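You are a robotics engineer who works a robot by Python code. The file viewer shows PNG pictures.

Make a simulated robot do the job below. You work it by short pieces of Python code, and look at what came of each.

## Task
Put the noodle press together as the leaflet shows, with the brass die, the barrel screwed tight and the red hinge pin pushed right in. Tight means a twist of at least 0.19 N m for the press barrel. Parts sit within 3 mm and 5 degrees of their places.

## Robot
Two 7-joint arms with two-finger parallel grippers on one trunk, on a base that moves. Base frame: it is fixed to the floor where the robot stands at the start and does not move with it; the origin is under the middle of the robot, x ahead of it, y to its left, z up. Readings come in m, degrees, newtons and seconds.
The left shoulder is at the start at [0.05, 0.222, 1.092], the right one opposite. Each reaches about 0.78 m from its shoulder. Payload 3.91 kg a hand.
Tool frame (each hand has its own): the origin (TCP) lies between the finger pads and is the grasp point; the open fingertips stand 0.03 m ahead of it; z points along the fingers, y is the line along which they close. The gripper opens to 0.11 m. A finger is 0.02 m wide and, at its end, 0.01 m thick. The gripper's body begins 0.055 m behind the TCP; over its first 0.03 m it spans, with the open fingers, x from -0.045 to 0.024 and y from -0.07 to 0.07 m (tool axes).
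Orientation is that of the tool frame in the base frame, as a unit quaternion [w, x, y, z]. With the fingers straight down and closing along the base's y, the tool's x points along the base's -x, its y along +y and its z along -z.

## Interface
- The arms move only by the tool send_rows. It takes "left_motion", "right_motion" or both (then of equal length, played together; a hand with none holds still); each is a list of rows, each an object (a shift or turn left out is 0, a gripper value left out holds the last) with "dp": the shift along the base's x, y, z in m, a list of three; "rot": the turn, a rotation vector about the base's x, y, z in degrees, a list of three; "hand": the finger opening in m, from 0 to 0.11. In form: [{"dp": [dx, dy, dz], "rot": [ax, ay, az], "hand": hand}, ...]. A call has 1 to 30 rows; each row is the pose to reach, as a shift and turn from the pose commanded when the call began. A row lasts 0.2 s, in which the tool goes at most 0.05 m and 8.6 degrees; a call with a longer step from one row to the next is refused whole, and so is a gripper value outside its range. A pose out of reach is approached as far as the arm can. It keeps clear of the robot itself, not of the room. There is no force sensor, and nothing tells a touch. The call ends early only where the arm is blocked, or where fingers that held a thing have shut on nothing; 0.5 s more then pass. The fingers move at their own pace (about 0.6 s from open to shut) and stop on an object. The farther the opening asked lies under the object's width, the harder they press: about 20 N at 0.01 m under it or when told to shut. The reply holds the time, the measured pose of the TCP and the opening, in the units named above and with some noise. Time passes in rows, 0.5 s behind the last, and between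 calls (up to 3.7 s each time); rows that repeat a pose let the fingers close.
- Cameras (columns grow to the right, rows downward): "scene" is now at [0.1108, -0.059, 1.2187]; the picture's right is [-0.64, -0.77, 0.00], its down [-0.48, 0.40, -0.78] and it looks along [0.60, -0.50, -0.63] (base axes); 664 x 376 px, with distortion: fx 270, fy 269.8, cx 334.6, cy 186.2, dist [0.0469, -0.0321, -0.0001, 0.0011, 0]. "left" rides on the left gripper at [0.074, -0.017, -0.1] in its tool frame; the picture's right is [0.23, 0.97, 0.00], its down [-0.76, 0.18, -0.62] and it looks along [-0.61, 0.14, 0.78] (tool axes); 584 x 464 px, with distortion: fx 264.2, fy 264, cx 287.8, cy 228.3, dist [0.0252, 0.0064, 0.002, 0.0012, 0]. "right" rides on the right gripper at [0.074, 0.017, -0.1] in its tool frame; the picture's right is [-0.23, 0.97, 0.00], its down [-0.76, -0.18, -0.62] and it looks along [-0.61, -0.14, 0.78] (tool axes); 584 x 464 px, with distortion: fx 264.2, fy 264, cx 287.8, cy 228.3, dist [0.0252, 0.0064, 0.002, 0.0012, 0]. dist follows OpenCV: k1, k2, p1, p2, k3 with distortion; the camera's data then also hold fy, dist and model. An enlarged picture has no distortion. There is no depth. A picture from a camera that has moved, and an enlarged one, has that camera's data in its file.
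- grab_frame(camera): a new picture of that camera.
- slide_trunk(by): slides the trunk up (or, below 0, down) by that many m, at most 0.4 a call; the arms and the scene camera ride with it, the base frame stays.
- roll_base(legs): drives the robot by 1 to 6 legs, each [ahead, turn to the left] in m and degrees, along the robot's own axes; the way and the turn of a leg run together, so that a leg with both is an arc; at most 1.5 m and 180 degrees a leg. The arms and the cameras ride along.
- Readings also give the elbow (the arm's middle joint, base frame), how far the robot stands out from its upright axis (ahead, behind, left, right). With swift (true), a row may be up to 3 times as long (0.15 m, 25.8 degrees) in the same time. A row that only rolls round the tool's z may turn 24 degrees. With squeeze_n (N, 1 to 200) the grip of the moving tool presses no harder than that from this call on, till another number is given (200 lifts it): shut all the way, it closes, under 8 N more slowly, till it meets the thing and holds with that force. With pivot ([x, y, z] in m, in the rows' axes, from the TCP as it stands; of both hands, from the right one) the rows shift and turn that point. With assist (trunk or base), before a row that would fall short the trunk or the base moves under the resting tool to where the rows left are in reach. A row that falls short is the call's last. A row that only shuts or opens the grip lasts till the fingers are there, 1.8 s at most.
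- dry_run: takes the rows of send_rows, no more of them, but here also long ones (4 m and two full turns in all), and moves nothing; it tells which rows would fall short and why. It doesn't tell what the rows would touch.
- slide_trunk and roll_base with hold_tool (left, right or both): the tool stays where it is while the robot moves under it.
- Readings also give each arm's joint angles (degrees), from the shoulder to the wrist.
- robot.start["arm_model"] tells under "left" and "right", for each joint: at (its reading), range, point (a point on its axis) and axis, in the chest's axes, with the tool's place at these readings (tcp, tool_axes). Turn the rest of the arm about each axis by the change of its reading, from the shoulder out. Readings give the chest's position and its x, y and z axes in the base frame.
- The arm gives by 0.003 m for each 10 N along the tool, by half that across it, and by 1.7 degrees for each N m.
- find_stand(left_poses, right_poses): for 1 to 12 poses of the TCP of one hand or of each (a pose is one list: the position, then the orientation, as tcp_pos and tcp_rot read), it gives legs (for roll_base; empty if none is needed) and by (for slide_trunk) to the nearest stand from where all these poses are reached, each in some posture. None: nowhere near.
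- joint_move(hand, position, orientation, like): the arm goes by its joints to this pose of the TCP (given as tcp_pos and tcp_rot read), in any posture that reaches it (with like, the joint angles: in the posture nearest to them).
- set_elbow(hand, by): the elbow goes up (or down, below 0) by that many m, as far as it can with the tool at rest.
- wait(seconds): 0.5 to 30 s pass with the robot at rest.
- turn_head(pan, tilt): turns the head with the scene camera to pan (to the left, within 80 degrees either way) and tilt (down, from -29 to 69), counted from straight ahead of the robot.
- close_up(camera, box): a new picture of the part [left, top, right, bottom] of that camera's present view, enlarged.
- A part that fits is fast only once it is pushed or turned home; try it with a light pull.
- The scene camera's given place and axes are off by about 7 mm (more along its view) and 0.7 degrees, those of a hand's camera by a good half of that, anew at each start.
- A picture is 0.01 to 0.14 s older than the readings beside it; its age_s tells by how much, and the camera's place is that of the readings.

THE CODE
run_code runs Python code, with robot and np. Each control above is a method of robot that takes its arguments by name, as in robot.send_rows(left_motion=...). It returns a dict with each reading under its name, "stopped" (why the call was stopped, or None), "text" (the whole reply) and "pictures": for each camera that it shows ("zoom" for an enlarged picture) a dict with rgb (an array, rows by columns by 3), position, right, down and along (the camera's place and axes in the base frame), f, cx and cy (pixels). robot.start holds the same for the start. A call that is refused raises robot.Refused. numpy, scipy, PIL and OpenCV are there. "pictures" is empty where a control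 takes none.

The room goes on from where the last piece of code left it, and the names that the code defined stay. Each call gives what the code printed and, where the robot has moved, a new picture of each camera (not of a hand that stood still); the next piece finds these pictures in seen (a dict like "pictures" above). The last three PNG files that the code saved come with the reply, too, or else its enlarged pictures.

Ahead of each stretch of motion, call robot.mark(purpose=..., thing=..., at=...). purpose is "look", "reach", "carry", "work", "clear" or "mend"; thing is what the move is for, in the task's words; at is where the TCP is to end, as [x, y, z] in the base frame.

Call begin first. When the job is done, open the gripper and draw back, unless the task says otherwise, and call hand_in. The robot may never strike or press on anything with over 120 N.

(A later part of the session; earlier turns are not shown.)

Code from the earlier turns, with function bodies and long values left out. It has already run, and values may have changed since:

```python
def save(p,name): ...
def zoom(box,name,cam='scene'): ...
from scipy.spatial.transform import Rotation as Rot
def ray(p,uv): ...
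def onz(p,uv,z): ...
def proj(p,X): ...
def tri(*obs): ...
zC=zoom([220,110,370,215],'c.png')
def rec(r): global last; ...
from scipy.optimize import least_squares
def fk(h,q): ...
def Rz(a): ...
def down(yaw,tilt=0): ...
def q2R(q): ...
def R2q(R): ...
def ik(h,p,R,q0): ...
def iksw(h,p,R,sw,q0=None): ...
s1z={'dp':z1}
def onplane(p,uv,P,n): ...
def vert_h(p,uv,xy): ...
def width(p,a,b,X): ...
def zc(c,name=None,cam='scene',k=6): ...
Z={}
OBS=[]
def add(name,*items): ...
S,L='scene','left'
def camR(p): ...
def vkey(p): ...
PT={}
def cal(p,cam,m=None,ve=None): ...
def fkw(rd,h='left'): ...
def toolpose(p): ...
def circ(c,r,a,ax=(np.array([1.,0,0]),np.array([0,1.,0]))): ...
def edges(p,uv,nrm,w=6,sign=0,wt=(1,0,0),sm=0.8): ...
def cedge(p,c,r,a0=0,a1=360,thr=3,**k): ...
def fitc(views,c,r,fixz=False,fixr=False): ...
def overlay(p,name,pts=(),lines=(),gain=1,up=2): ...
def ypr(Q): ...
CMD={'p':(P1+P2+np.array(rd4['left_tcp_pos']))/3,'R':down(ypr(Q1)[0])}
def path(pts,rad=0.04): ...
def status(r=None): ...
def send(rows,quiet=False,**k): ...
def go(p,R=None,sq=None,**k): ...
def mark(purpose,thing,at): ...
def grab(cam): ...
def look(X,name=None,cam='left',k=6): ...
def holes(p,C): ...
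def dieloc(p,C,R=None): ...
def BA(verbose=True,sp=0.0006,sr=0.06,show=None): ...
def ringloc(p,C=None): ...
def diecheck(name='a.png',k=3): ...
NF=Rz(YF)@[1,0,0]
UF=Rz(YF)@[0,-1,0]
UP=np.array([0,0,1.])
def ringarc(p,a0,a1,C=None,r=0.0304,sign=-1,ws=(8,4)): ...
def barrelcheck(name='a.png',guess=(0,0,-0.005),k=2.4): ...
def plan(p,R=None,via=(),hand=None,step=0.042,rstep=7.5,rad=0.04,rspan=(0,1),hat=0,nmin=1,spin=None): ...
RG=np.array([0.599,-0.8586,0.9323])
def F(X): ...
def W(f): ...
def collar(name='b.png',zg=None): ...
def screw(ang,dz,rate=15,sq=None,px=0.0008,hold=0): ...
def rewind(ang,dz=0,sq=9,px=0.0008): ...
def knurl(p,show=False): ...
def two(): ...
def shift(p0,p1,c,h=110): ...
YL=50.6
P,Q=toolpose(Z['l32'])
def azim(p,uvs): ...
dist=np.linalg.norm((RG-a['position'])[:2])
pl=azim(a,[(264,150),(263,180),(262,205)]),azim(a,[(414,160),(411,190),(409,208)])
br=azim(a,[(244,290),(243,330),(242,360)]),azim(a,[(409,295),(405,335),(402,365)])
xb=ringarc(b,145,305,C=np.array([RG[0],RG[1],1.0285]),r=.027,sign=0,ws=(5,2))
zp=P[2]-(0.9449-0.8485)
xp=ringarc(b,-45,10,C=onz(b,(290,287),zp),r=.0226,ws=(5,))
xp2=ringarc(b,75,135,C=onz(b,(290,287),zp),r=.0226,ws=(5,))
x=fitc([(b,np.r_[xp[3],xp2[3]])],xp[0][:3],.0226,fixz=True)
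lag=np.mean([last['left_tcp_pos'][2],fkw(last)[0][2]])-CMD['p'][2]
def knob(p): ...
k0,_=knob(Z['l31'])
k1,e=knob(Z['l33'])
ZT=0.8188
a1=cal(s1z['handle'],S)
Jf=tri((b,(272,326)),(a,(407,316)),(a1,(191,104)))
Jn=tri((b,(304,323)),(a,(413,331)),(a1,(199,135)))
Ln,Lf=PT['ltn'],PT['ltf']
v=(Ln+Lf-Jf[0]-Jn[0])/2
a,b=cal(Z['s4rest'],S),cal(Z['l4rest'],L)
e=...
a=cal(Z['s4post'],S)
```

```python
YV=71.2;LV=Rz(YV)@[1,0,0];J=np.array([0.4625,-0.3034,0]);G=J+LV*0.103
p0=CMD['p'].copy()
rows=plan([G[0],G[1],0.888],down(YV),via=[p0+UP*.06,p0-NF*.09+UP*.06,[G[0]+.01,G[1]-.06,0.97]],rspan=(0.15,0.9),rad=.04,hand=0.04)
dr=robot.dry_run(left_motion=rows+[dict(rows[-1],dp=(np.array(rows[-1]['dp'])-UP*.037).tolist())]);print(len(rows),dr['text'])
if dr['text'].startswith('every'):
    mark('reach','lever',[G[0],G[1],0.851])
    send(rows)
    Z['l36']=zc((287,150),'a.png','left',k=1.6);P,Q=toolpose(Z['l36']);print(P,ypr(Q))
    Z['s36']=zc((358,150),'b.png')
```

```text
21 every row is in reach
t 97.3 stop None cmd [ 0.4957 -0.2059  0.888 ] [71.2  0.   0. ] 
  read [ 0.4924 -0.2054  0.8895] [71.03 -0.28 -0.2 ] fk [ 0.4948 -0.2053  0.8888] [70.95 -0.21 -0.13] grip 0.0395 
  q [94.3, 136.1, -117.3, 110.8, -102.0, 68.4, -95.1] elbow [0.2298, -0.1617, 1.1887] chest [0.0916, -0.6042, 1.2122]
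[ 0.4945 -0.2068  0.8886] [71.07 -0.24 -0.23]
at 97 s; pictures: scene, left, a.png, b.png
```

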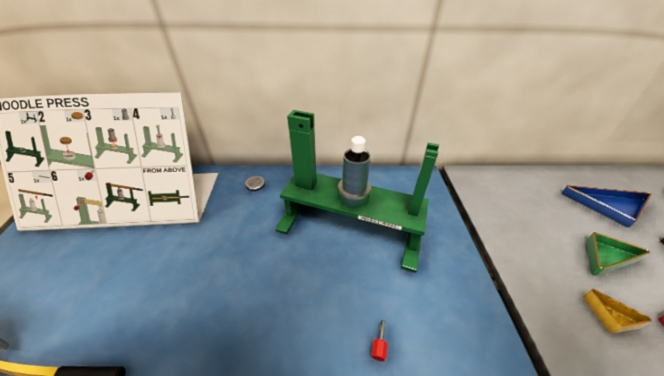

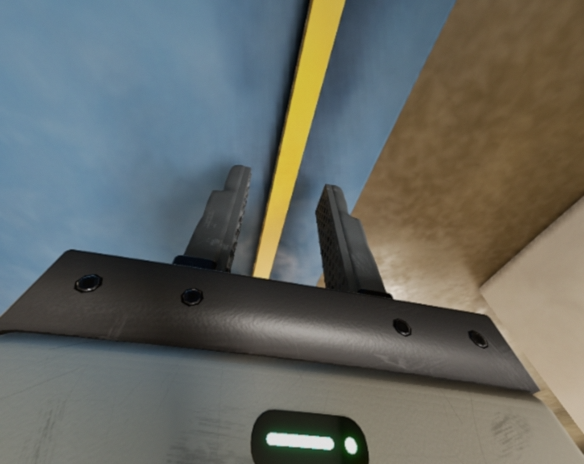

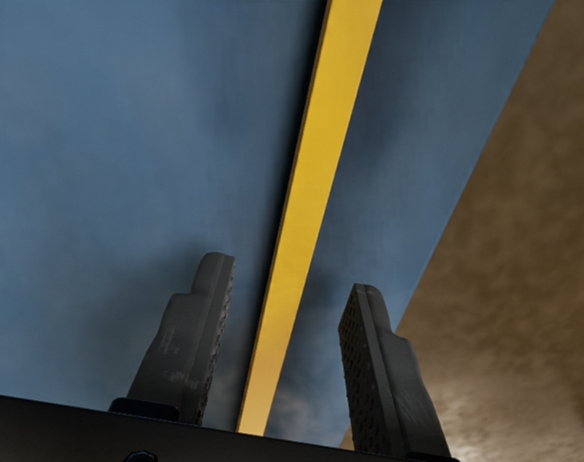

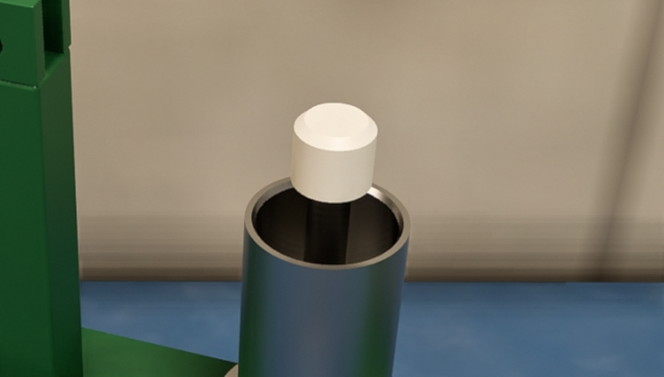

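```python
a=cal(Z['s36'],S);print('plunger top',F(onplane(a,(335.5,121),RG,NF)))
def ledge(p,A,B,n=40,w=6,sign=0,thr=3,wt=(1,0,0),out=None):
    X=np.linspace(A,B,n);uv=proj(p,X);t=uv[-1]-uv[0];t/=np.linalg.norm(t);nr=np.array([t[1],-t[0]])
    if out is not None and (proj(p,X[n//2]+np.array(out)*.001)-uv[n//2])@nr<0:nr=-nr
    E,s=edges(p,uv,np.tile(nr,(n,1)),w=w,sign=sign,wt=wt);return E[s>thr]
def barfit(p,zt,name=None,x0=-.06,x1=.06,y0=0):
    # top face of the bar in the tool frame: y offset, yaw, depth, pitch
    b=cal(p,L);P,Q=toolpose(p);par=np.array([y0,0,zt,0.]);T=lambda v:P+Q@np.array(v)
    for w in (14,4):
        Es=[ledge(b,T([x0,par[0]+par[1]*x0+s*.006,par[2]+par[3]*x0]),T([x1,par[0]+par[1]*x1+s*.006,par[2]+par[3]*x1]),w=w,sign=-1,out=Q[:,1]*s,wt=(.3,.7,0)) for s in (-1,1)]
        o=Q.T@(b['position']-P);Ds=[np.array([Q.T@ray(b,e)[1] for e in E]) for E in Es]
        def f(q):
            r=[]
            for s,D_ in zip((-1,1),Ds):
                t=(q[2]+q[3]*o[0]-o[2])/(D_[:,2]-q[3]*D_[:,0]);X=o+D_*t[:,None];r.append((X[:,1]-q[0]-q[1]*X[:,0]-s*.006)*1000)
            return np.concatenate(r)
        s_=least_squares(f,par,x_scale=.001,loss='cauchy',f_scale=.1);par=s_.x
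    print('bar y %.4f yaw %.2f z %.4f pitch %.2f res %.3f'%(par[0],np.degrees(par[1]),par[2],np.degrees(par[3]),np.median(np.abs(s_.fun))))
    D_=Ds[1];X=o+D_*((zt-o[2])/D_[:,2])[:,None];c=np.polyfit(X[:,0],X[:,1],1);print('  far edge at given depth: y %.4f yaw %.2f'%(c[1]-.006,np.degrees(c[0])))
    if name:overlay(b,name,Es,up=1)
    return par,Es
par,Es=barfit(Z['l36'],0.046,'a.png');b=cal(Z['l36'],L)
for E in Es:
    X=np.array([onz(b,e,ZT+.024) for e in E])-P;c=np.polyfit(X@LV,X@np.cross(UP,LV),1);print(c[1],YV+np.degrees(c[0]))
```

```text
plunger top [0.0004 0.     1.0656]
bar y -0.0012 yaw -0.53 z 0.0370 pitch -0.74 res 0.006
  far edge at given depth: y 0.0002 yaw -0.41
-0.006862623096386326 71.54271674267675
0.005913794199245516 71.45991389274873
at 97 s; pictures: a.png
```

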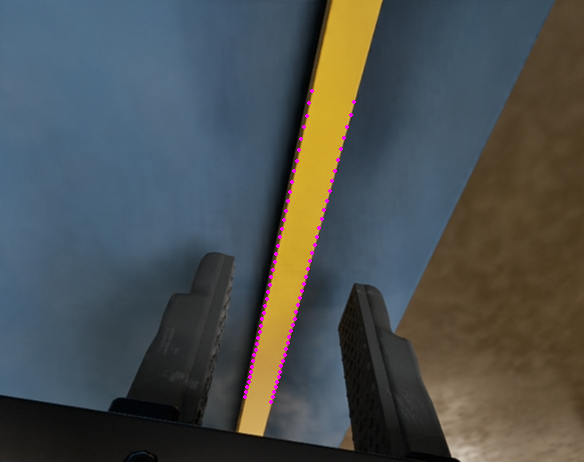

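```python
rows=plan([G[0],G[1],0.851],down(71.5),step=0.02,hand=0.026,nmin=3)
rows+=[dict(rows[-1]),dict(rows[-1],hand=0.0)]
send(rows,squeeze_n=40)
Z['l37']=zc((287,150),None,'left',k=1.6);barfit(Z['l37'],0.009,x0=.015,x1=.07)
Z['s37']=zc((60,345),'c.png')
LEVG=CMD['p'].copy()
mark('carry','lever',W([0.067,0,1.099]))
go(CMD['p']+UP*.02,step=.011)
Z['l38']=zc((287,150),None,'left',k=1.6);barfit(Z['l38'],0.009,'a.png',x0=.015,x1=.07)
Z['s38']=zc((60,345),'b.png')
```

```text
t 98.7 stop None cmd [ 0.4957 -0.2059  0.851 ] [71.5  0.   0. ] 
  read [ 0.494  -0.2061  0.8511] [71.45 -0.12 -0.23] fk [ 0.494  -0.2066  0.8523] [71.51 -0.24 -0.17] grip 0.0129 
  q [97.5, 133.9, -125.3, 107.2, -104.9, 63.2, -93.8] elbow [0.2388, -0.1584, 1.1752] chest [0.0908, -0.6042, 1.2127]
bar y -0.0013 yaw 0.11 z 0.0015 pitch 0.38 res 0.006
  far edge at given depth: y 0.0002 yaw 0.04
t 99.5 stop None cmd [ 0.4957 -0.2059  0.871 ] [71.5  0.   0. ] 
  read [ 0.4934 -0.2063  0.8715] [71.61 -0.03 -0.16] fk [ 0.4936 -0.2058  0.8724] [71.59 -0.   -0.19] grip 0.0129 
  q [94.8, 134.9, -120.8, 109.6, -103.4, 65.4, -93.6] elbow [0.2357, -0.1579, 1.1856] chest [0.0911, -0.6037, 1.2127]
bar y -0.0013 yaw 0.14 z 0.0017 pitch 0.49 res 0.005
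  far edge at given depth: y 0.0002 yaw 0.04
at 100 s; pictures: scene, left, c.png, a.png, b.png
```

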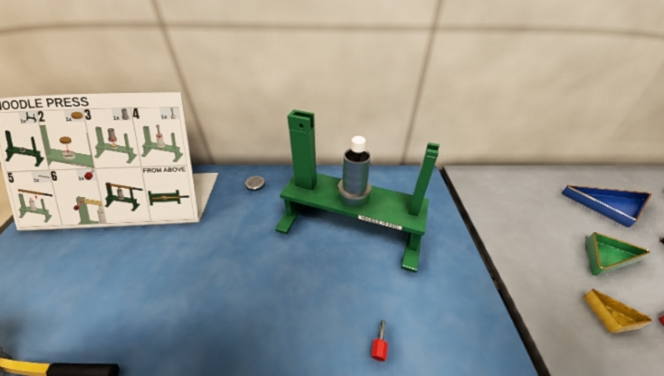

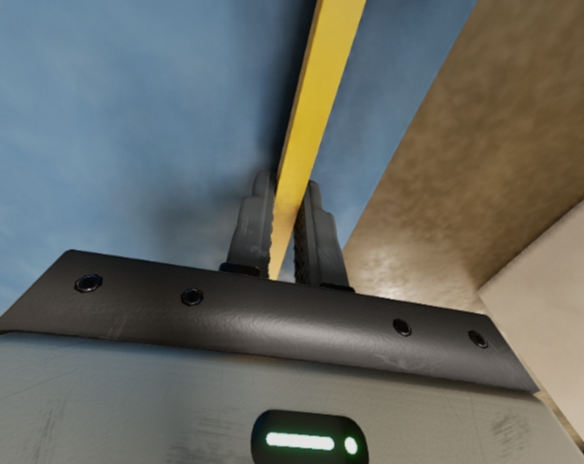

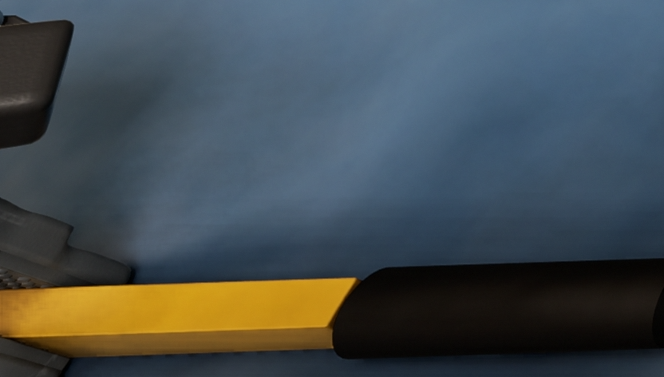

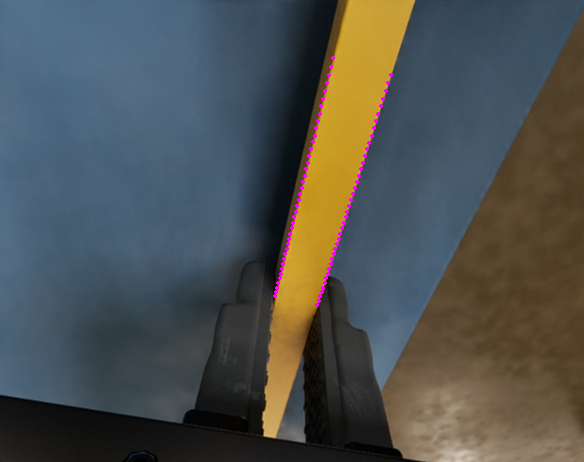

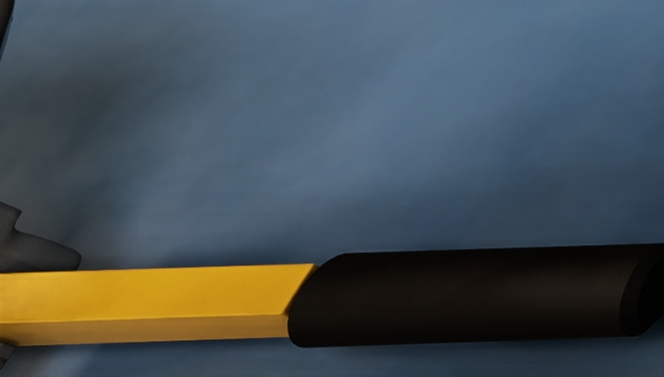

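```python
p0=CMD['p'].copy();hv=W([0.072,0,1.138])
rows=plan(hv,down(YL),via=[p0+[0.01,-.04,.09],W([-0.02,-0.12,1.15]),hv+UP*.015],rad=.06,step=.036,rspan=(.1,.85))
dr=robot.dry_run(left_motion=rows);print(len(rows),dr['text'])
assert dr['text'].startswith('every')
send(rows)
Z['l39']=zc((287,150),None,'left',k=1.6);barfit(Z['l39'],0.009,'a.png',x0=.015,x1=.07)
Z['s39post']=zc((312,118),'b.png');Z['s39rest']=zc((450,142),'c.png')
```

```text
24 every row is in reach
t 104.9 stop None cmd [ 0.5533 -0.9142  1.138 ] [50.6  0.   0. ] 
  read [ 0.5527 -0.9148  1.138 ] [50.16  0.26 -0.01] fk [ 0.5521 -0.9158  1.1369] [50.33  0.28 -0.03] grip 0.0129 
  q [101.9, 0.8, -87.8, 44.8, -83.3, 100.3, -48.6] elbow [0.4888, -0.6406, 1.2763] chest [0.0911, -0.6046, 1.2124]
bar y -0.0012 yaw 0.15 z 0.0022 pitch 0.55 res 0.002
  far edge at given depth: y 0.0002 yaw 0.03
at 105 s; pictures: scene, left, a.png, b.png, c.png
```

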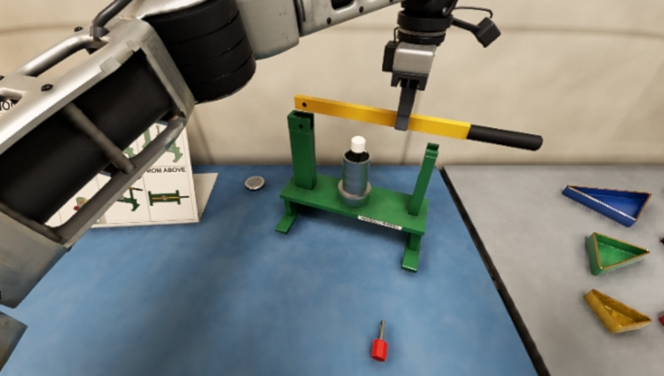

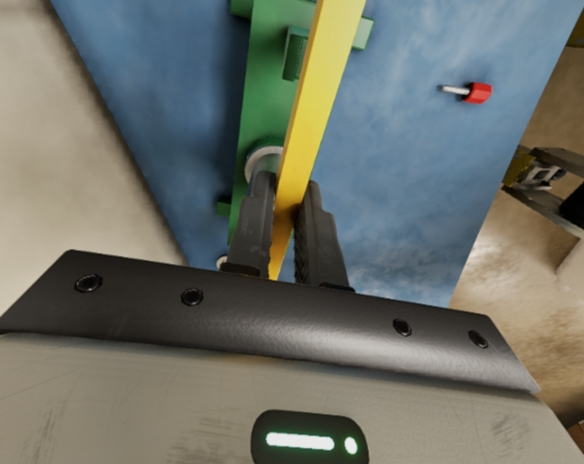

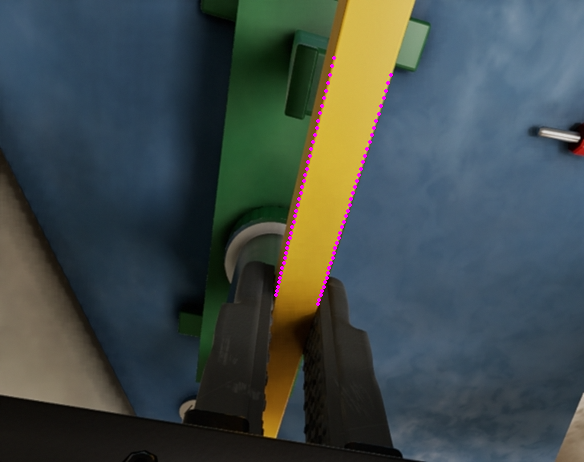

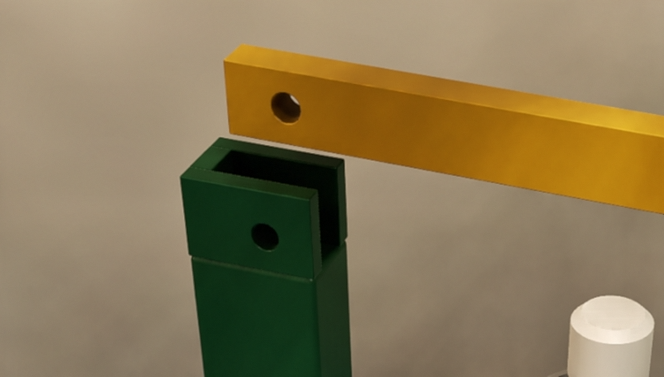

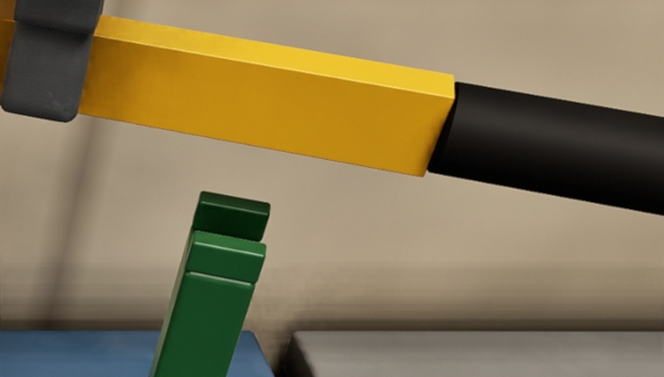

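```python
Z['l39r']=zc((305,50),None,'left',k=5);b=cal(Z['l39r'],L);P,Q=toolpose(Z['l39r']);print(F(P),ypr(Q))
def box(u0,u1,n0,n1,z):return W([[u0,n0,z],[u1,n0,z],[u1,n1,z],[u0,n1,z],[u0,n0,z]])
overlay(b,'a.png',lines=[box(.1225,.1425,.0075,.0137,1.0765)],gain=1.5)
def leverhand(p):
    b=cal(p,L);P,Q=toolpose(p);u0=F(P)[0]
    E=ledge(b,W([-.03,.05,.915]),W([.15,.05,.915]),n=60,w=6,sign=1,out=NF,wt=(0,0,1),thr=1.5);X=F([onz(b,e,.915) for e in E]);c=np.polyfit(X[:,0],X[:,1],1);print('platform back edge n(0)',c[1],'slope deg',np.degrees(c[0]),np.std(X[:,1]-np.polyval(c,X[:,0])),len(E))
    T=lambda v:P+Q@np.array(v)
    E=np.r_[ledge(b,T([.015,.0063,.009]),T([.07,.0063,.009]),sign=-1,out=Q[:,1]),ledge(b,T([-.05,.0063,.009]),T([-.02,.0063,.009]),sign=-1,out=Q[:,1])]
    X=F([onplane(b,e,T([0,0,.009]),Q[:,2]) for e in E]);c2=np.polyfit(X[:,0],X[:,1],1);print('lever centre n at rest/fork',np.polyval(c2,[.132,-.11])+.0065,'slope',np.degrees(c2[0]),np.std(X[:,1]-np.polyval(c2,X[:,0])))
leverhand(Z['l39'])
a,a2=cal(Z['s39post'],S),cal(Z['s39rest'],S)
for n,p,uv,nn in [('end top front',a,(223.5,60.5),-.0065),('end top back',a,(240,43.5),.0065),('end bot',a,(229,133.5),-.0065),('hole',a,(286,108),-.0065),('joint top front',a2,(455,97),-.0065),('joint top back',a2,(454,75),.0065),('joint bot',a2,(425,177),-.0065),('fork hole',a,(265,236.5),-.0142),('pFL',a,(180,177),-.0142),('pBL',a,(220,136.5),.0142),('rest FL',a2,(193,242),-.0137),('rest BR',a2,(270,203),.0137)]:
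    print(n,F(onplane(p,uv,W([0,nn,0]),NF)))
```

```text
[0.0741 0.0008 1.1365] [50.36  0.23 -0.02]
platform back edge n(0) 0.048610350171878806 slope deg 1.4610421672429716 0.0008739827587559636 34
lever centre n at rest/fork [0.0008 0.0017] slope -0.19889019075104436 2.8237249477008737e-05
end top front [-0.1228 -0.0065  1.1307]
end top back [-0.1235  0.0065  1.1307]
end bot [-0.1232 -0.0065  1.1073]
hole [-0.1032 -0.0065  1.1189]
joint top front [ 0.1757 -0.0065  1.1283]
joint top back [0.1758 0.0065 1.1278]
joint bot [ 0.1759 -0.0065  1.1045]
fork hole [-0.1098 -0.0142  1.0784]
pFL [-0.1377 -0.0142  1.0938]
pBL [-0.1375  0.0142  1.0944]
rest FL [ 0.1231 -0.0137  1.076 ]
rest BR [0.1424 0.0137 1.0765]
at 105 s; pictures: a.png
```

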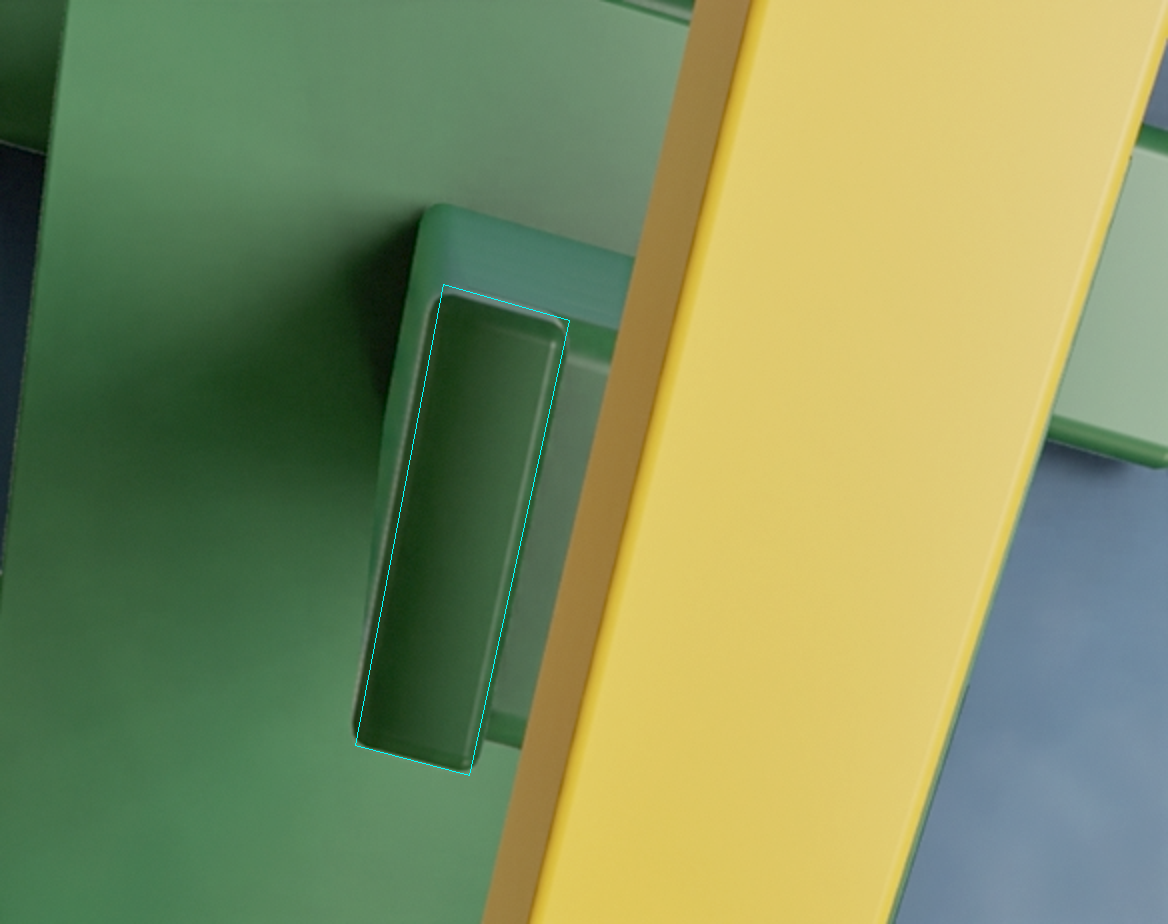

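```python
def leverhand(p):
    b=cal(p,L);P,Q=toolpose(p)
    E=ledge(b,W([-.12,.05,.915]),W([.15,.05,.915]),n=80,w=5,sign=-1,out=NF,wt=(0,1,-1),thr=2);X=F([onz(b,e,.915) for e in E])
    c=least_squares(lambda c:(X[:,1]-np.polyval(c,X[:,0]))*1000,[0,.05],x_scale=.001,loss='cauchy',f_scale=.2);print('platform back edge n(0) %.4f slope %.2f'%(c.x[1],np.degrees(c.x[0])),np.median(np.abs(c.fun)),len(E))
    T=lambda v:P+Q@np.array(v)
    E=np.r_[ledge(b,T([.015,.0063,.009]),T([.07,.0063,.009]),sign=-1,out=Q[:,1]),ledge(b,T([-.05,.0063,.009]),T([-.02,.0063,.009]),sign=-1,out=Q[:,1])]
    X=F([onplane(b,e,T([0,0,.009]),Q[:,2]) for e in E]);c2=np.polyfit(X[:,0],X[:,1],1);print('lever centre n at rest/fork',np.polyval(c2,[.132,-.11])+.0065,'slope',np.degrees(c2[0]),np.std(X[:,1]-np.polyval(c2,X[:,0])))
leverhand(Z['l39'])
b=cal(Z['l39r'],L)
for n,uv,zz in [('near bottom',(347,0),P[2]-.033),('near bottom',(241,461),P[2]-.033),('near top',(376,0),P[2]-.0095),('near top',(264,461),P[2]-.0095),('far top',(444,461),P[2]-.009),('far top',(583,30),P[2]-.009),('cheek out',(215,153),1.0765),('cheek out',(176,360),1.0765),('cheek in',(283,165),1.0765),('cheek in',(239,380),1.0765)]:print(n,F(onz(b,uv,zz)))
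```

```text
platform back edge n(0) 0.0492 slope 0.14 0.08894033574751575 78
lever centre n at rest/fork [0.0008 0.0017] slope -0.19889019075104436 2.8237249477008737e-05
near bottom [0.1542 0.007  1.1035]
near bottom [0.1215 0.0071 1.1035]
near top [0.1538 0.007  1.127 ]
near top [0.1268 0.0072 1.127 ]
far top [ 0.1299 -0.0057  1.1275]
far top [ 0.1553 -0.0059  1.1275]
cheek out [0.1415 0.0141 1.0765]
cheek out [0.1236 0.0141 1.0765]
cheek in [0.1421 0.0075 1.0765]
cheek in [0.1233 0.0072 1.0765]
at 105 s; pictures: none, as the robot has not moved
```

```python
def rv(v):return Rot.from_rotvec(np.radians(v)).as_matrix()
go(CMD['p']-NF*.001-UF*.001-UP*.0085,rv(UP*.3-NF*.45)@CMD['R'],nmin=2)
Z['l40']=zc((287,150),None,'left',k=1.6);leverhand(Z['l40'])
Z['l40r']=zc((305,50),None,'left',k=5);b=cal(Z['l40r'],L);P,Q=toolpose(Z['l40r']);print(F(P),ypr(Q))
overlay(b,'a.png',lines=[box(.1225,.1425,.0073,.0141,1.0765)],gain=1.5,up=1)
Z['s40post']=zc((312,118),'b.png');Z['s40rest']=zc((450,142),'c.png')
```

```text
t 106.5 stop None cmd [ 0.5532 -0.9128  1.1295] [50.9  -0.35  0.28] 
  read [ 0.5508 -0.9151  1.1294] [50.93 -0.35  0.21] fk [ 0.5514 -0.9139  1.1294] [50.88 -0.28  0.1 ] grip 0.0129 
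  q [101.1, 2.3, -87.8, 47.6, -83.4, 99.1, -46.8] elbow [0.4943, -0.6364, 1.2727] chest [0.0912, -0.6046, 1.2124]
platform back edge n(0) 0.0488 slope 0.11 0.07087153802944057 78
lever centre n at rest/fork [-0.0004 -0.0022] slope 0.43095918966292146 2.9655695845608534e-05
[ 0.0734 -0.0011  1.1288] [50.98 -0.29  0.13]
at 107 s; pictures: scene, left, a.png, b.png, c.png
```

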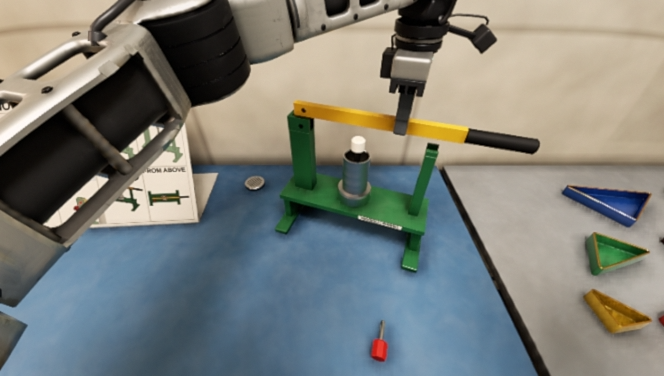

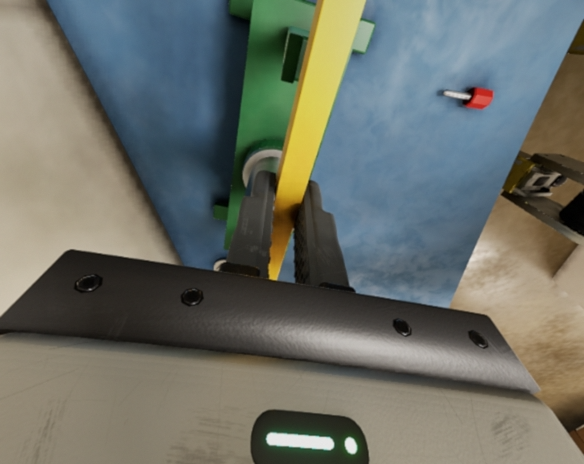

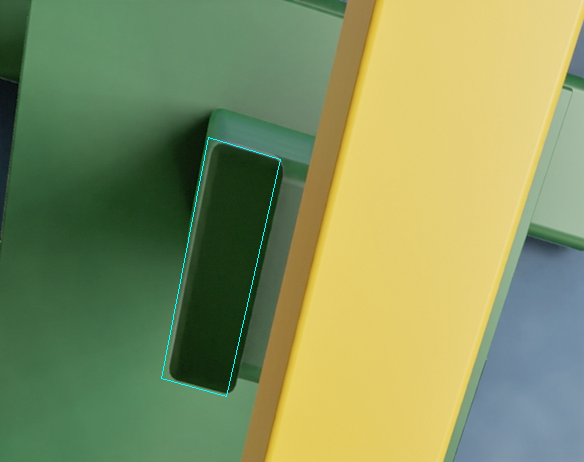

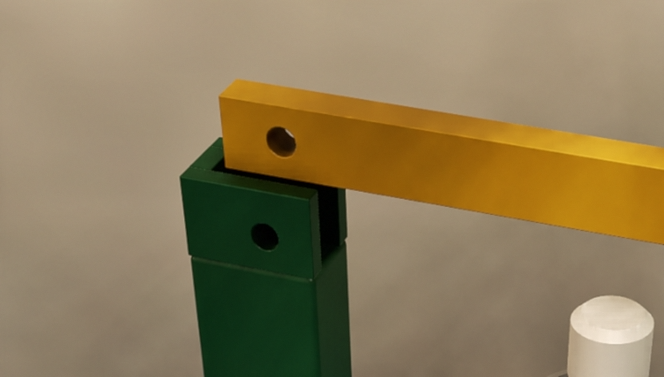

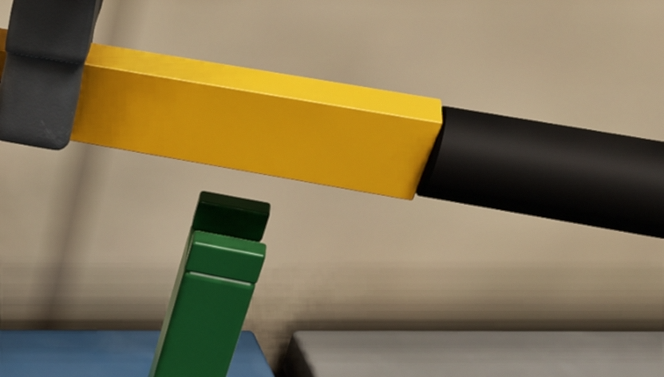

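```python
a,a2=cal(Z['s40post'],S),cal(Z['s40rest'],S)
for n,p,uv,nn in [('end top front',a,(219,95.5),-.0065),('end top back',a,(236,79),.0065),('end bot',a,(225,167.5),-.0065),('hole',a,(281.5,142),-.0065),('joint top front',a2,(442,121.5),-.0065),('joint top back',a2,(441.5,99),.0065),('joint bot',a2,(413,200),-.0065),('fork hole',a,(264.5,237),-.0142)]:
    print(n,F(onplane(p,uv,W([0,nn,0]),NF)),F(onplane(p,uv,W([0,nn-.001,0]),NF)))
```

```text
end top front [-0.1256 -0.0065  1.1192] [-0.125  -0.0075  1.1197]
end top back [-0.126   0.0065  1.1189] [-0.1255  0.0055  1.1194]
end bot [-0.1258 -0.0065  1.0954] [-0.1253 -0.0075  1.0959]
hole [-0.1057 -0.0065  1.1075] [-0.1052 -0.0075  1.108 ]
joint top front [ 0.1747 -0.0065  1.121 ] [ 0.1745 -0.0075  1.1215]
joint top back [0.1749 0.0065 1.1206] [0.1747 0.0055 1.1211]
joint bot [ 0.175  -0.0065  1.0972] [ 0.1748 -0.0075  1.0977]
fork hole [-0.1101 -0.0142  1.0781] [-0.1096 -0.0152  1.0787]
at 107 s; pictures: none, as the robot has not moved
```

```python
c=NF*.0009
send([{'dp':c.tolist()},{'dp':(c-UP*.003).tolist()},{'dp':(c-UP*.007).tolist()}])
def levercheck(tag):
    Z['l'+tag]=zc((287,150),None,'left',k=1.6);leverhand(Z['l'+tag]);barfit(Z['l'+tag],0.009,x0=.015,x1=.07)
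    p=zc((305,50),None,'left',k=5);b=cal(p,L);P,Q=toolpose(p);print(F(P),ypr(Q))
    overlay(b,'a.png',lines=[box(.1225,.1425,.0073,.0141,1.0765)],gain=1.5,up=1)
    Z['s'+tag+'post']=zc((312,118),'b.png');Z['s'+tag+'rest']=zc((450,142),'c.png')
levercheck('41')
```

```text
t 107.4 stop None cmd [ 0.5539 -0.9134  1.1225] [50.9  -0.35  0.28] 
  read [ 0.5519 -0.9145  1.1231] [50.93 -0.35  0.21] fk [ 0.5535 -0.9137  1.1224] [50.97 -0.36  0.17] grip 0.0129 
  q [100.4, 2.6, -88.0, 47.9, -83.7, 98.4, -46.8] elbow [0.495, -0.6343, 1.2661] chest [0.0914, -0.6045, 1.2124]
platform back edge n(0) 0.0474 slope 0.17 0.0530037859512722 78
lever centre n at rest/fork [-0.0009 -0.0026] slope 0.4059557792504266 2.5616942550347284e-05
bar y -0.0012 yaw 0.16 z 0.0017 pitch 0.97 res 0.001
  far edge at given depth: y 0.0003 yaw -0.03
[ 0.0721 -0.0015  1.1217] [50.97 -0.26  0.16]
at 107 s; pictures: scene, left, a.png, b.png, c.png
```

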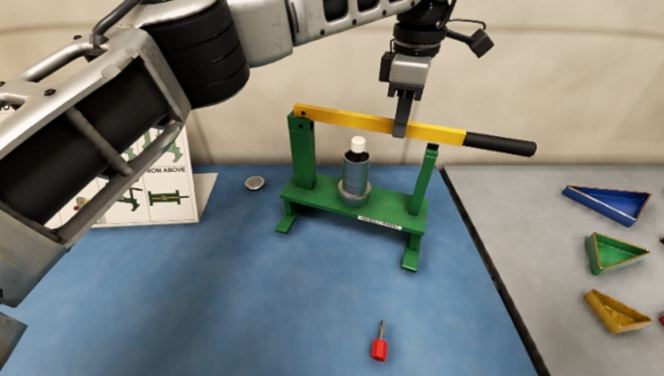

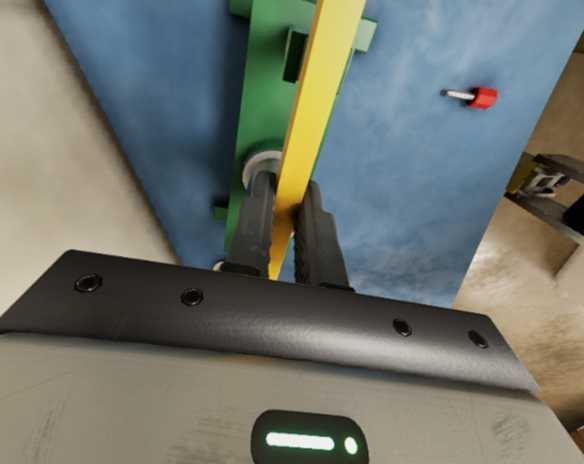

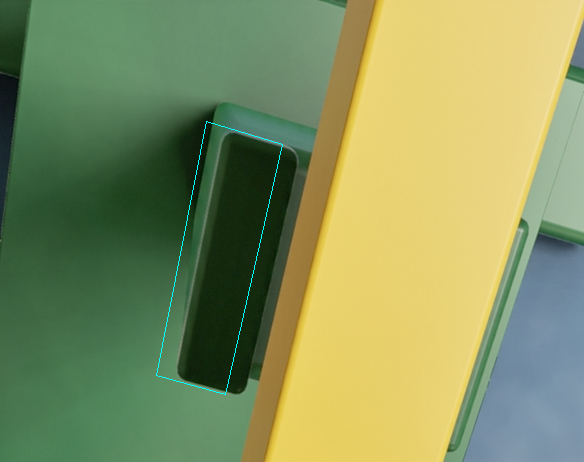

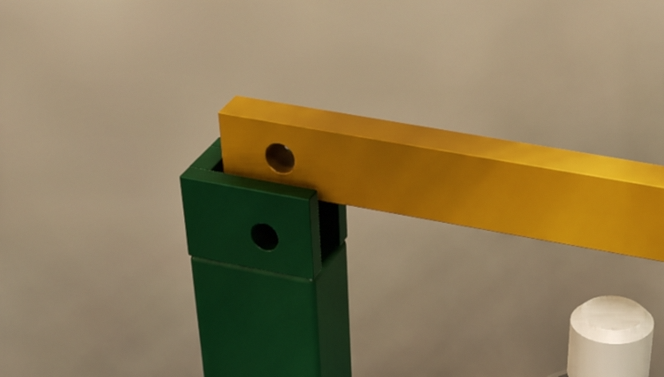

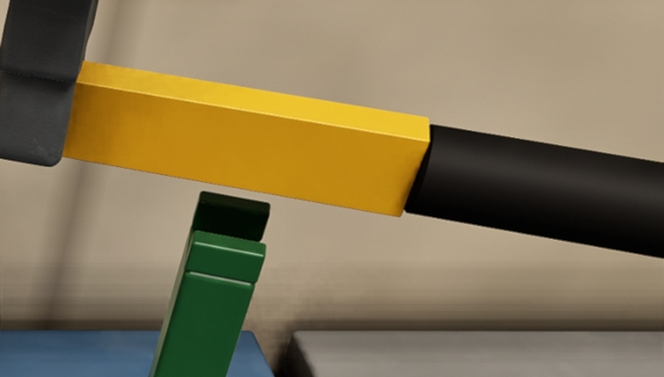

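```python
a,a2=cal(Z['s41post'],S),cal(Z['s41rest'],S)
for n,p,uv,nn in [('end top front',a,(218,113),-.0065),('hole',a,(280,158.5),-.0065),('joint top front',a2,(429.5,140),-.0058),('joint bot',a2,(401,217),-.0058)]:
    print(n,F(onplane(p,uv,W([0,nn,0]),NF)))
p0=CMD['p'].copy()
go(p0-NF*.0004-UP*.0225,via=[p0-NF*.0004-UP*.006],step=.007,rad=.003)
levercheck('42')
```

```text
end top front [-0.1266 -0.0065  1.1133]
hole [-0.1067 -0.0065  1.1018]
joint top front [ 0.1735 -0.0058  1.1149]
joint bot [ 0.1737 -0.0058  1.091 ]
t 108.9 stop None cmd [ 0.5535 -0.9131  1.1   ] [50.9  -0.35  0.28] 
  read [ 0.5525 -0.9138  1.1009] [50.93 -0.35  0.21] fk [ 0.5526 -0.913   1.1004] [51.04 -0.37  0.07] grip 0.0129 
  q [98.3, 3.7, -88.8, 50.5, -84.6, 96.2, -45.5] elbow [0.4982, -0.6332, 1.255] chest [0.0912, -0.6045, 1.2124]
platform back edge n(0) 0.0490 slope 0.11 0.04736010992248754 76
lever centre n at rest/fork [-0.0005 -0.0028] slope 0.5384684296701355 0.00034038592619614003
bar y -0.0012 yaw 0.01 z 0.0020 pitch 0.28 res 0.006
  far edge at given depth: y 0.0003 yaw -0.04
[ 0.0721 -0.0012  1.1006] [51.01 -0.19  0.12]
at 109 s; pictures: scene, left, a.png, b.png, c.png
```

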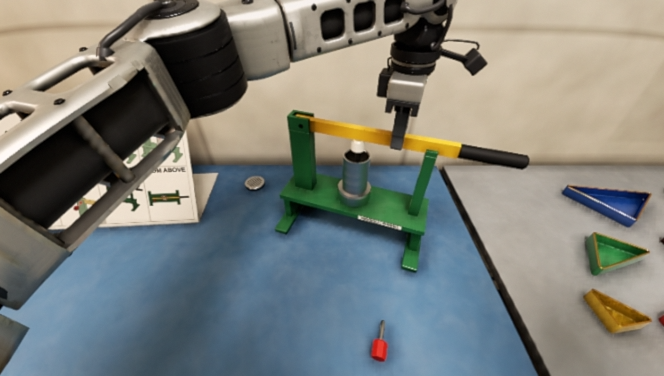

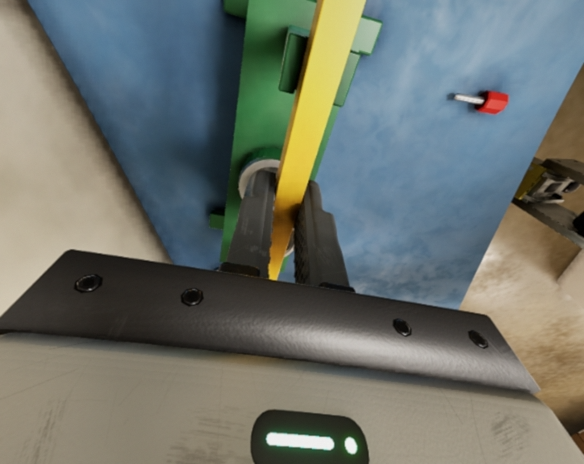

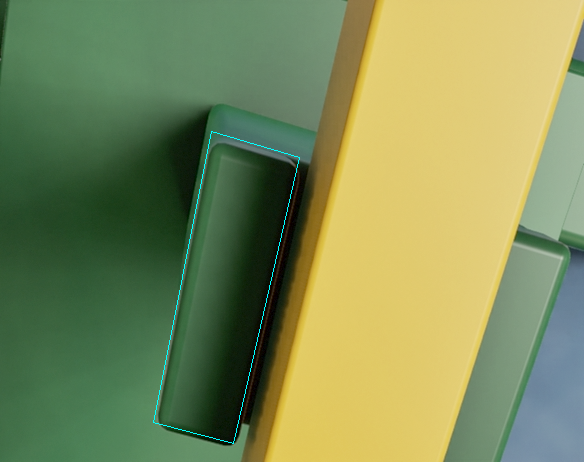

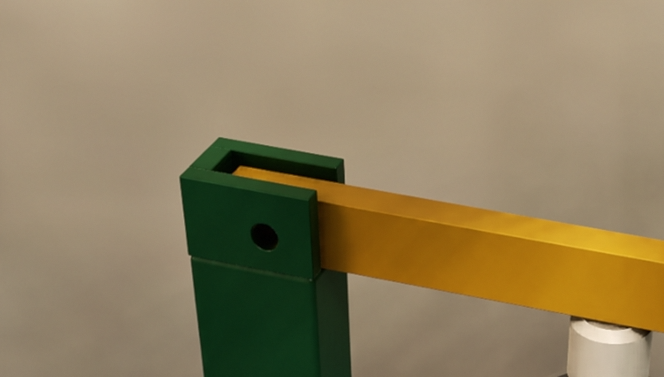

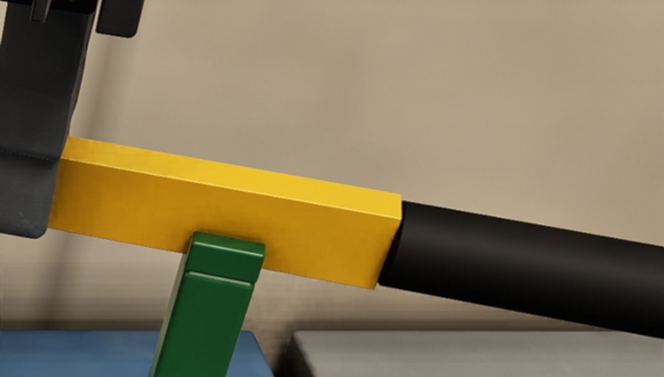

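```python
a,a2=cal(Z['s42post'],S),cal(Z['s42rest'],S)
for n,p,uv,nn in [('end top back',a,(240,166),.006),('joint top front',a2,(402,218),-.0062),('joint bot',a2,(375,290),-.0062),('bot',a,(322,268),-.007),('top',a,(322,206),-.007)]:
    X=F(onplane(p,uv,W([0,nn,0]),NF));print(n,X)
ju=F(onplane(a2,(402,218),W([0,-.0062,0]),NF))[0]
du=0.1702-ju-0.0003;print(du)
mark('work','lever',CMD['p']+UF*du-UP*.001)
go(CMD['p']+UF*du-UP*.001,nmin=2)
levercheck('43');overlay(Z['s43post'],'b.png',gain=2)
```

```text
end top back [-0.127   0.006   1.0897]
joint top front [ 0.1741 -0.0062  1.091 ]
joint bot [ 0.1743 -0.0062  1.0671]
bot [-0.0941 -0.007   1.0663]
top [-0.0929 -0.007   1.0885]
-0.004230301161848476
t 109.8 stop None cmd [ 0.5562 -0.9099  1.099 ] [50.9  -0.35  0.28] 
  read [ 0.5544 -0.91    1.0989] [50.93 -0.35  0.21] fk [ 0.5548 -0.9102  1.0993] [50.95 -0.24  0.08] grip 0.0129 
  q [98.2, 4.3, -88.9, 51.0, -84.6, 96.2, -45.7] elbow [0.4999, -0.6282, 1.2548] chest [0.0909, -0.6046, 1.2124]
platform back edge n(0) 0.0495 slope 0.19 0.07380331846848498 77
lever centre n at rest/fork [-0.0001 -0.0025] slope 0.554867715793627 0.0003699939165751884
bar y -0.0011 yaw -0.00 z 0.0022 pitch 0.40 res 0.004
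  far edge at given depth: y 0.0003 yaw -0.08
[ 0.0689 -0.0009  1.0998] [51.01 -0.33  0.1 ]
at 110 s; pictures: scene, a.png, c.png, b.png
```

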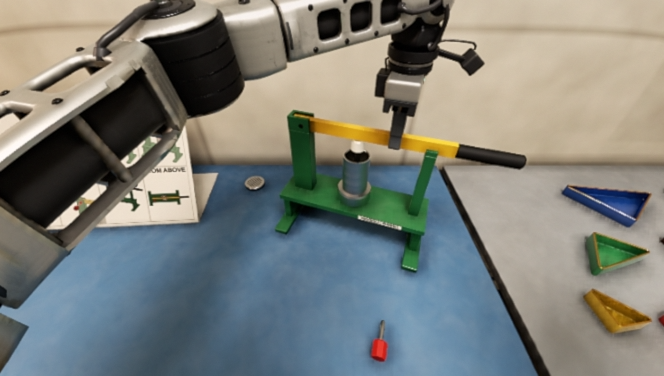

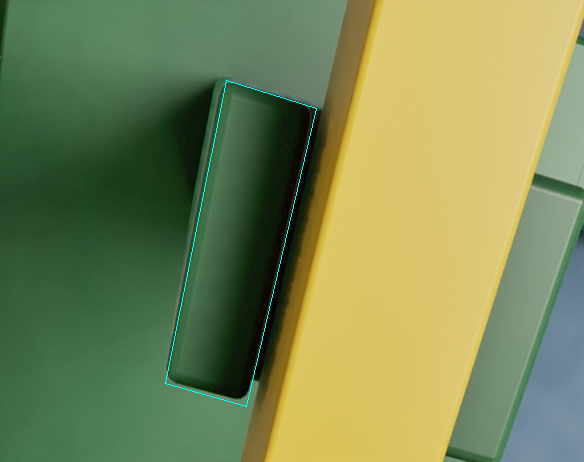

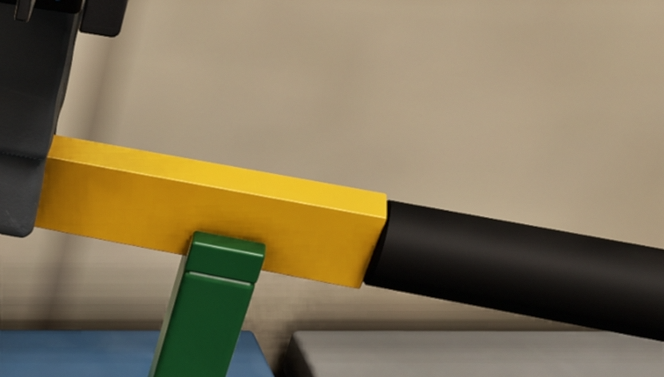

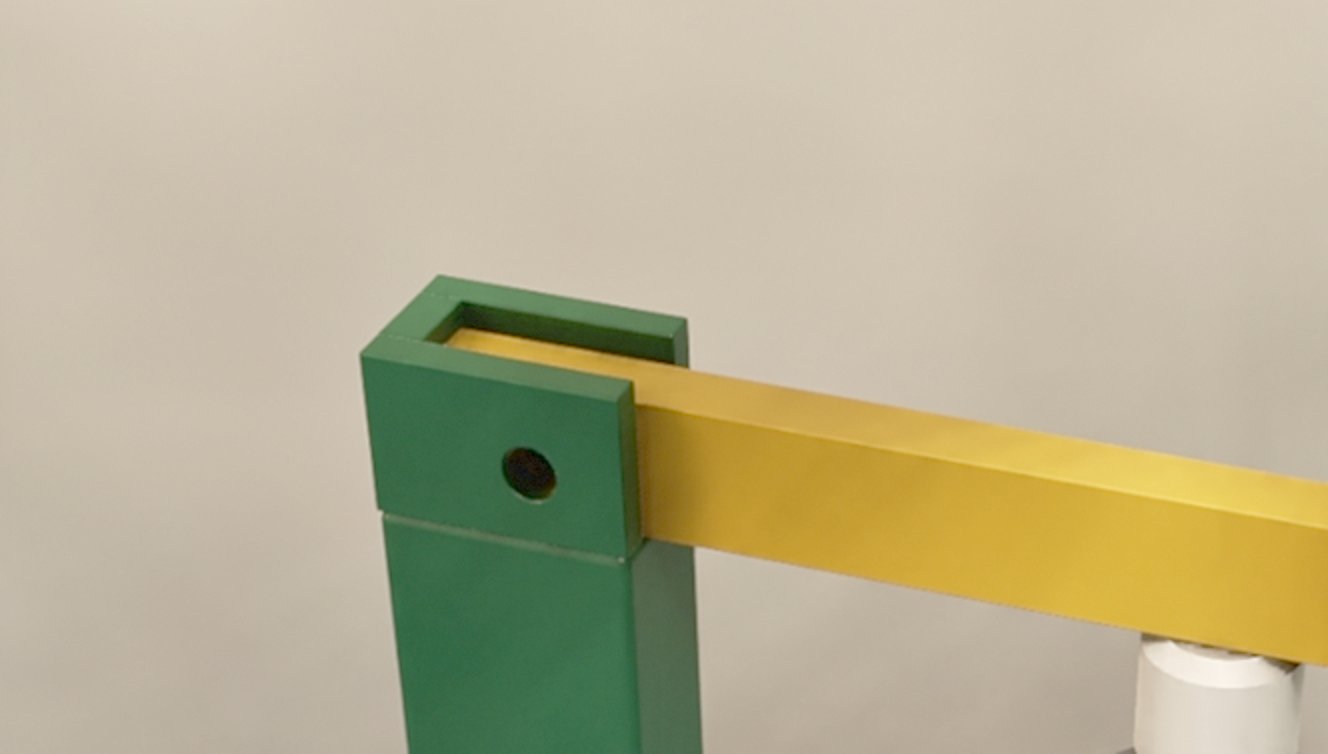

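```python
a,a2=cal(Z['s43post'],S),cal(Z['s43rest'],S)
for n,p,uv,nn in [('end top back',a,(229.5,163),.0057),('wall',a,(231.5,151),.0072),('joint top front',a2,(386.5,218),-.0062),('joint bot',a2,(359,289),-.0062)]:
    print(n,F(onplane(p,uv,W([0,nn,0]),NF)))
mark('clear','lever',CMD['p']+UP*.05)
send([{'hand':0.04}])
Z['s44post']=zc((312,118));Z['s44rest']=zc((450,142))
im=np.concatenate([np.concatenate([Z['s43post']['rgb'][120:300,160:400],Z['s43rest']['rgb'][150:330,180:420]],1),np.concatenate([Z['s44post']['rgb'][120:300,160:400],Z['s44rest']['rgb'][150:330,180:420]],1)],0)
overlay({'rgb':im},'a.png',gain=1.8,up=3)
Z['l44pin']=zc((478,100),'b.png','left');Z['s44pin']=zc((380,341),'c.png')
```

```text
end top back [-0.1304  0.0057  1.0905]
wall [-0.1301  0.0072  1.094 ]
joint top front [ 0.1706 -0.0062  1.0903]
joint bot [ 0.1704 -0.0062  1.0665]
t 110.9 stop None cmd [ 0.5562 -0.9099  1.099 ] [50.9  -0.35  0.28] 
  read [ 0.5547 -0.9095  1.0978] [50.93 -0.35  0.21] fk [ 0.5548 -0.9096  1.0987] [50.96 -0.31  0.13] grip 0.0398 
  q [98.1, 4.4, -88.9, 51.1, -84.6, 96.1, -45.7] elbow [0.5024, -0.6262, 1.2559] chest [0.0907, -0.6042, 1.2124]
at 111 s; pictures: scene, left, a.png, b.png, c.png
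```

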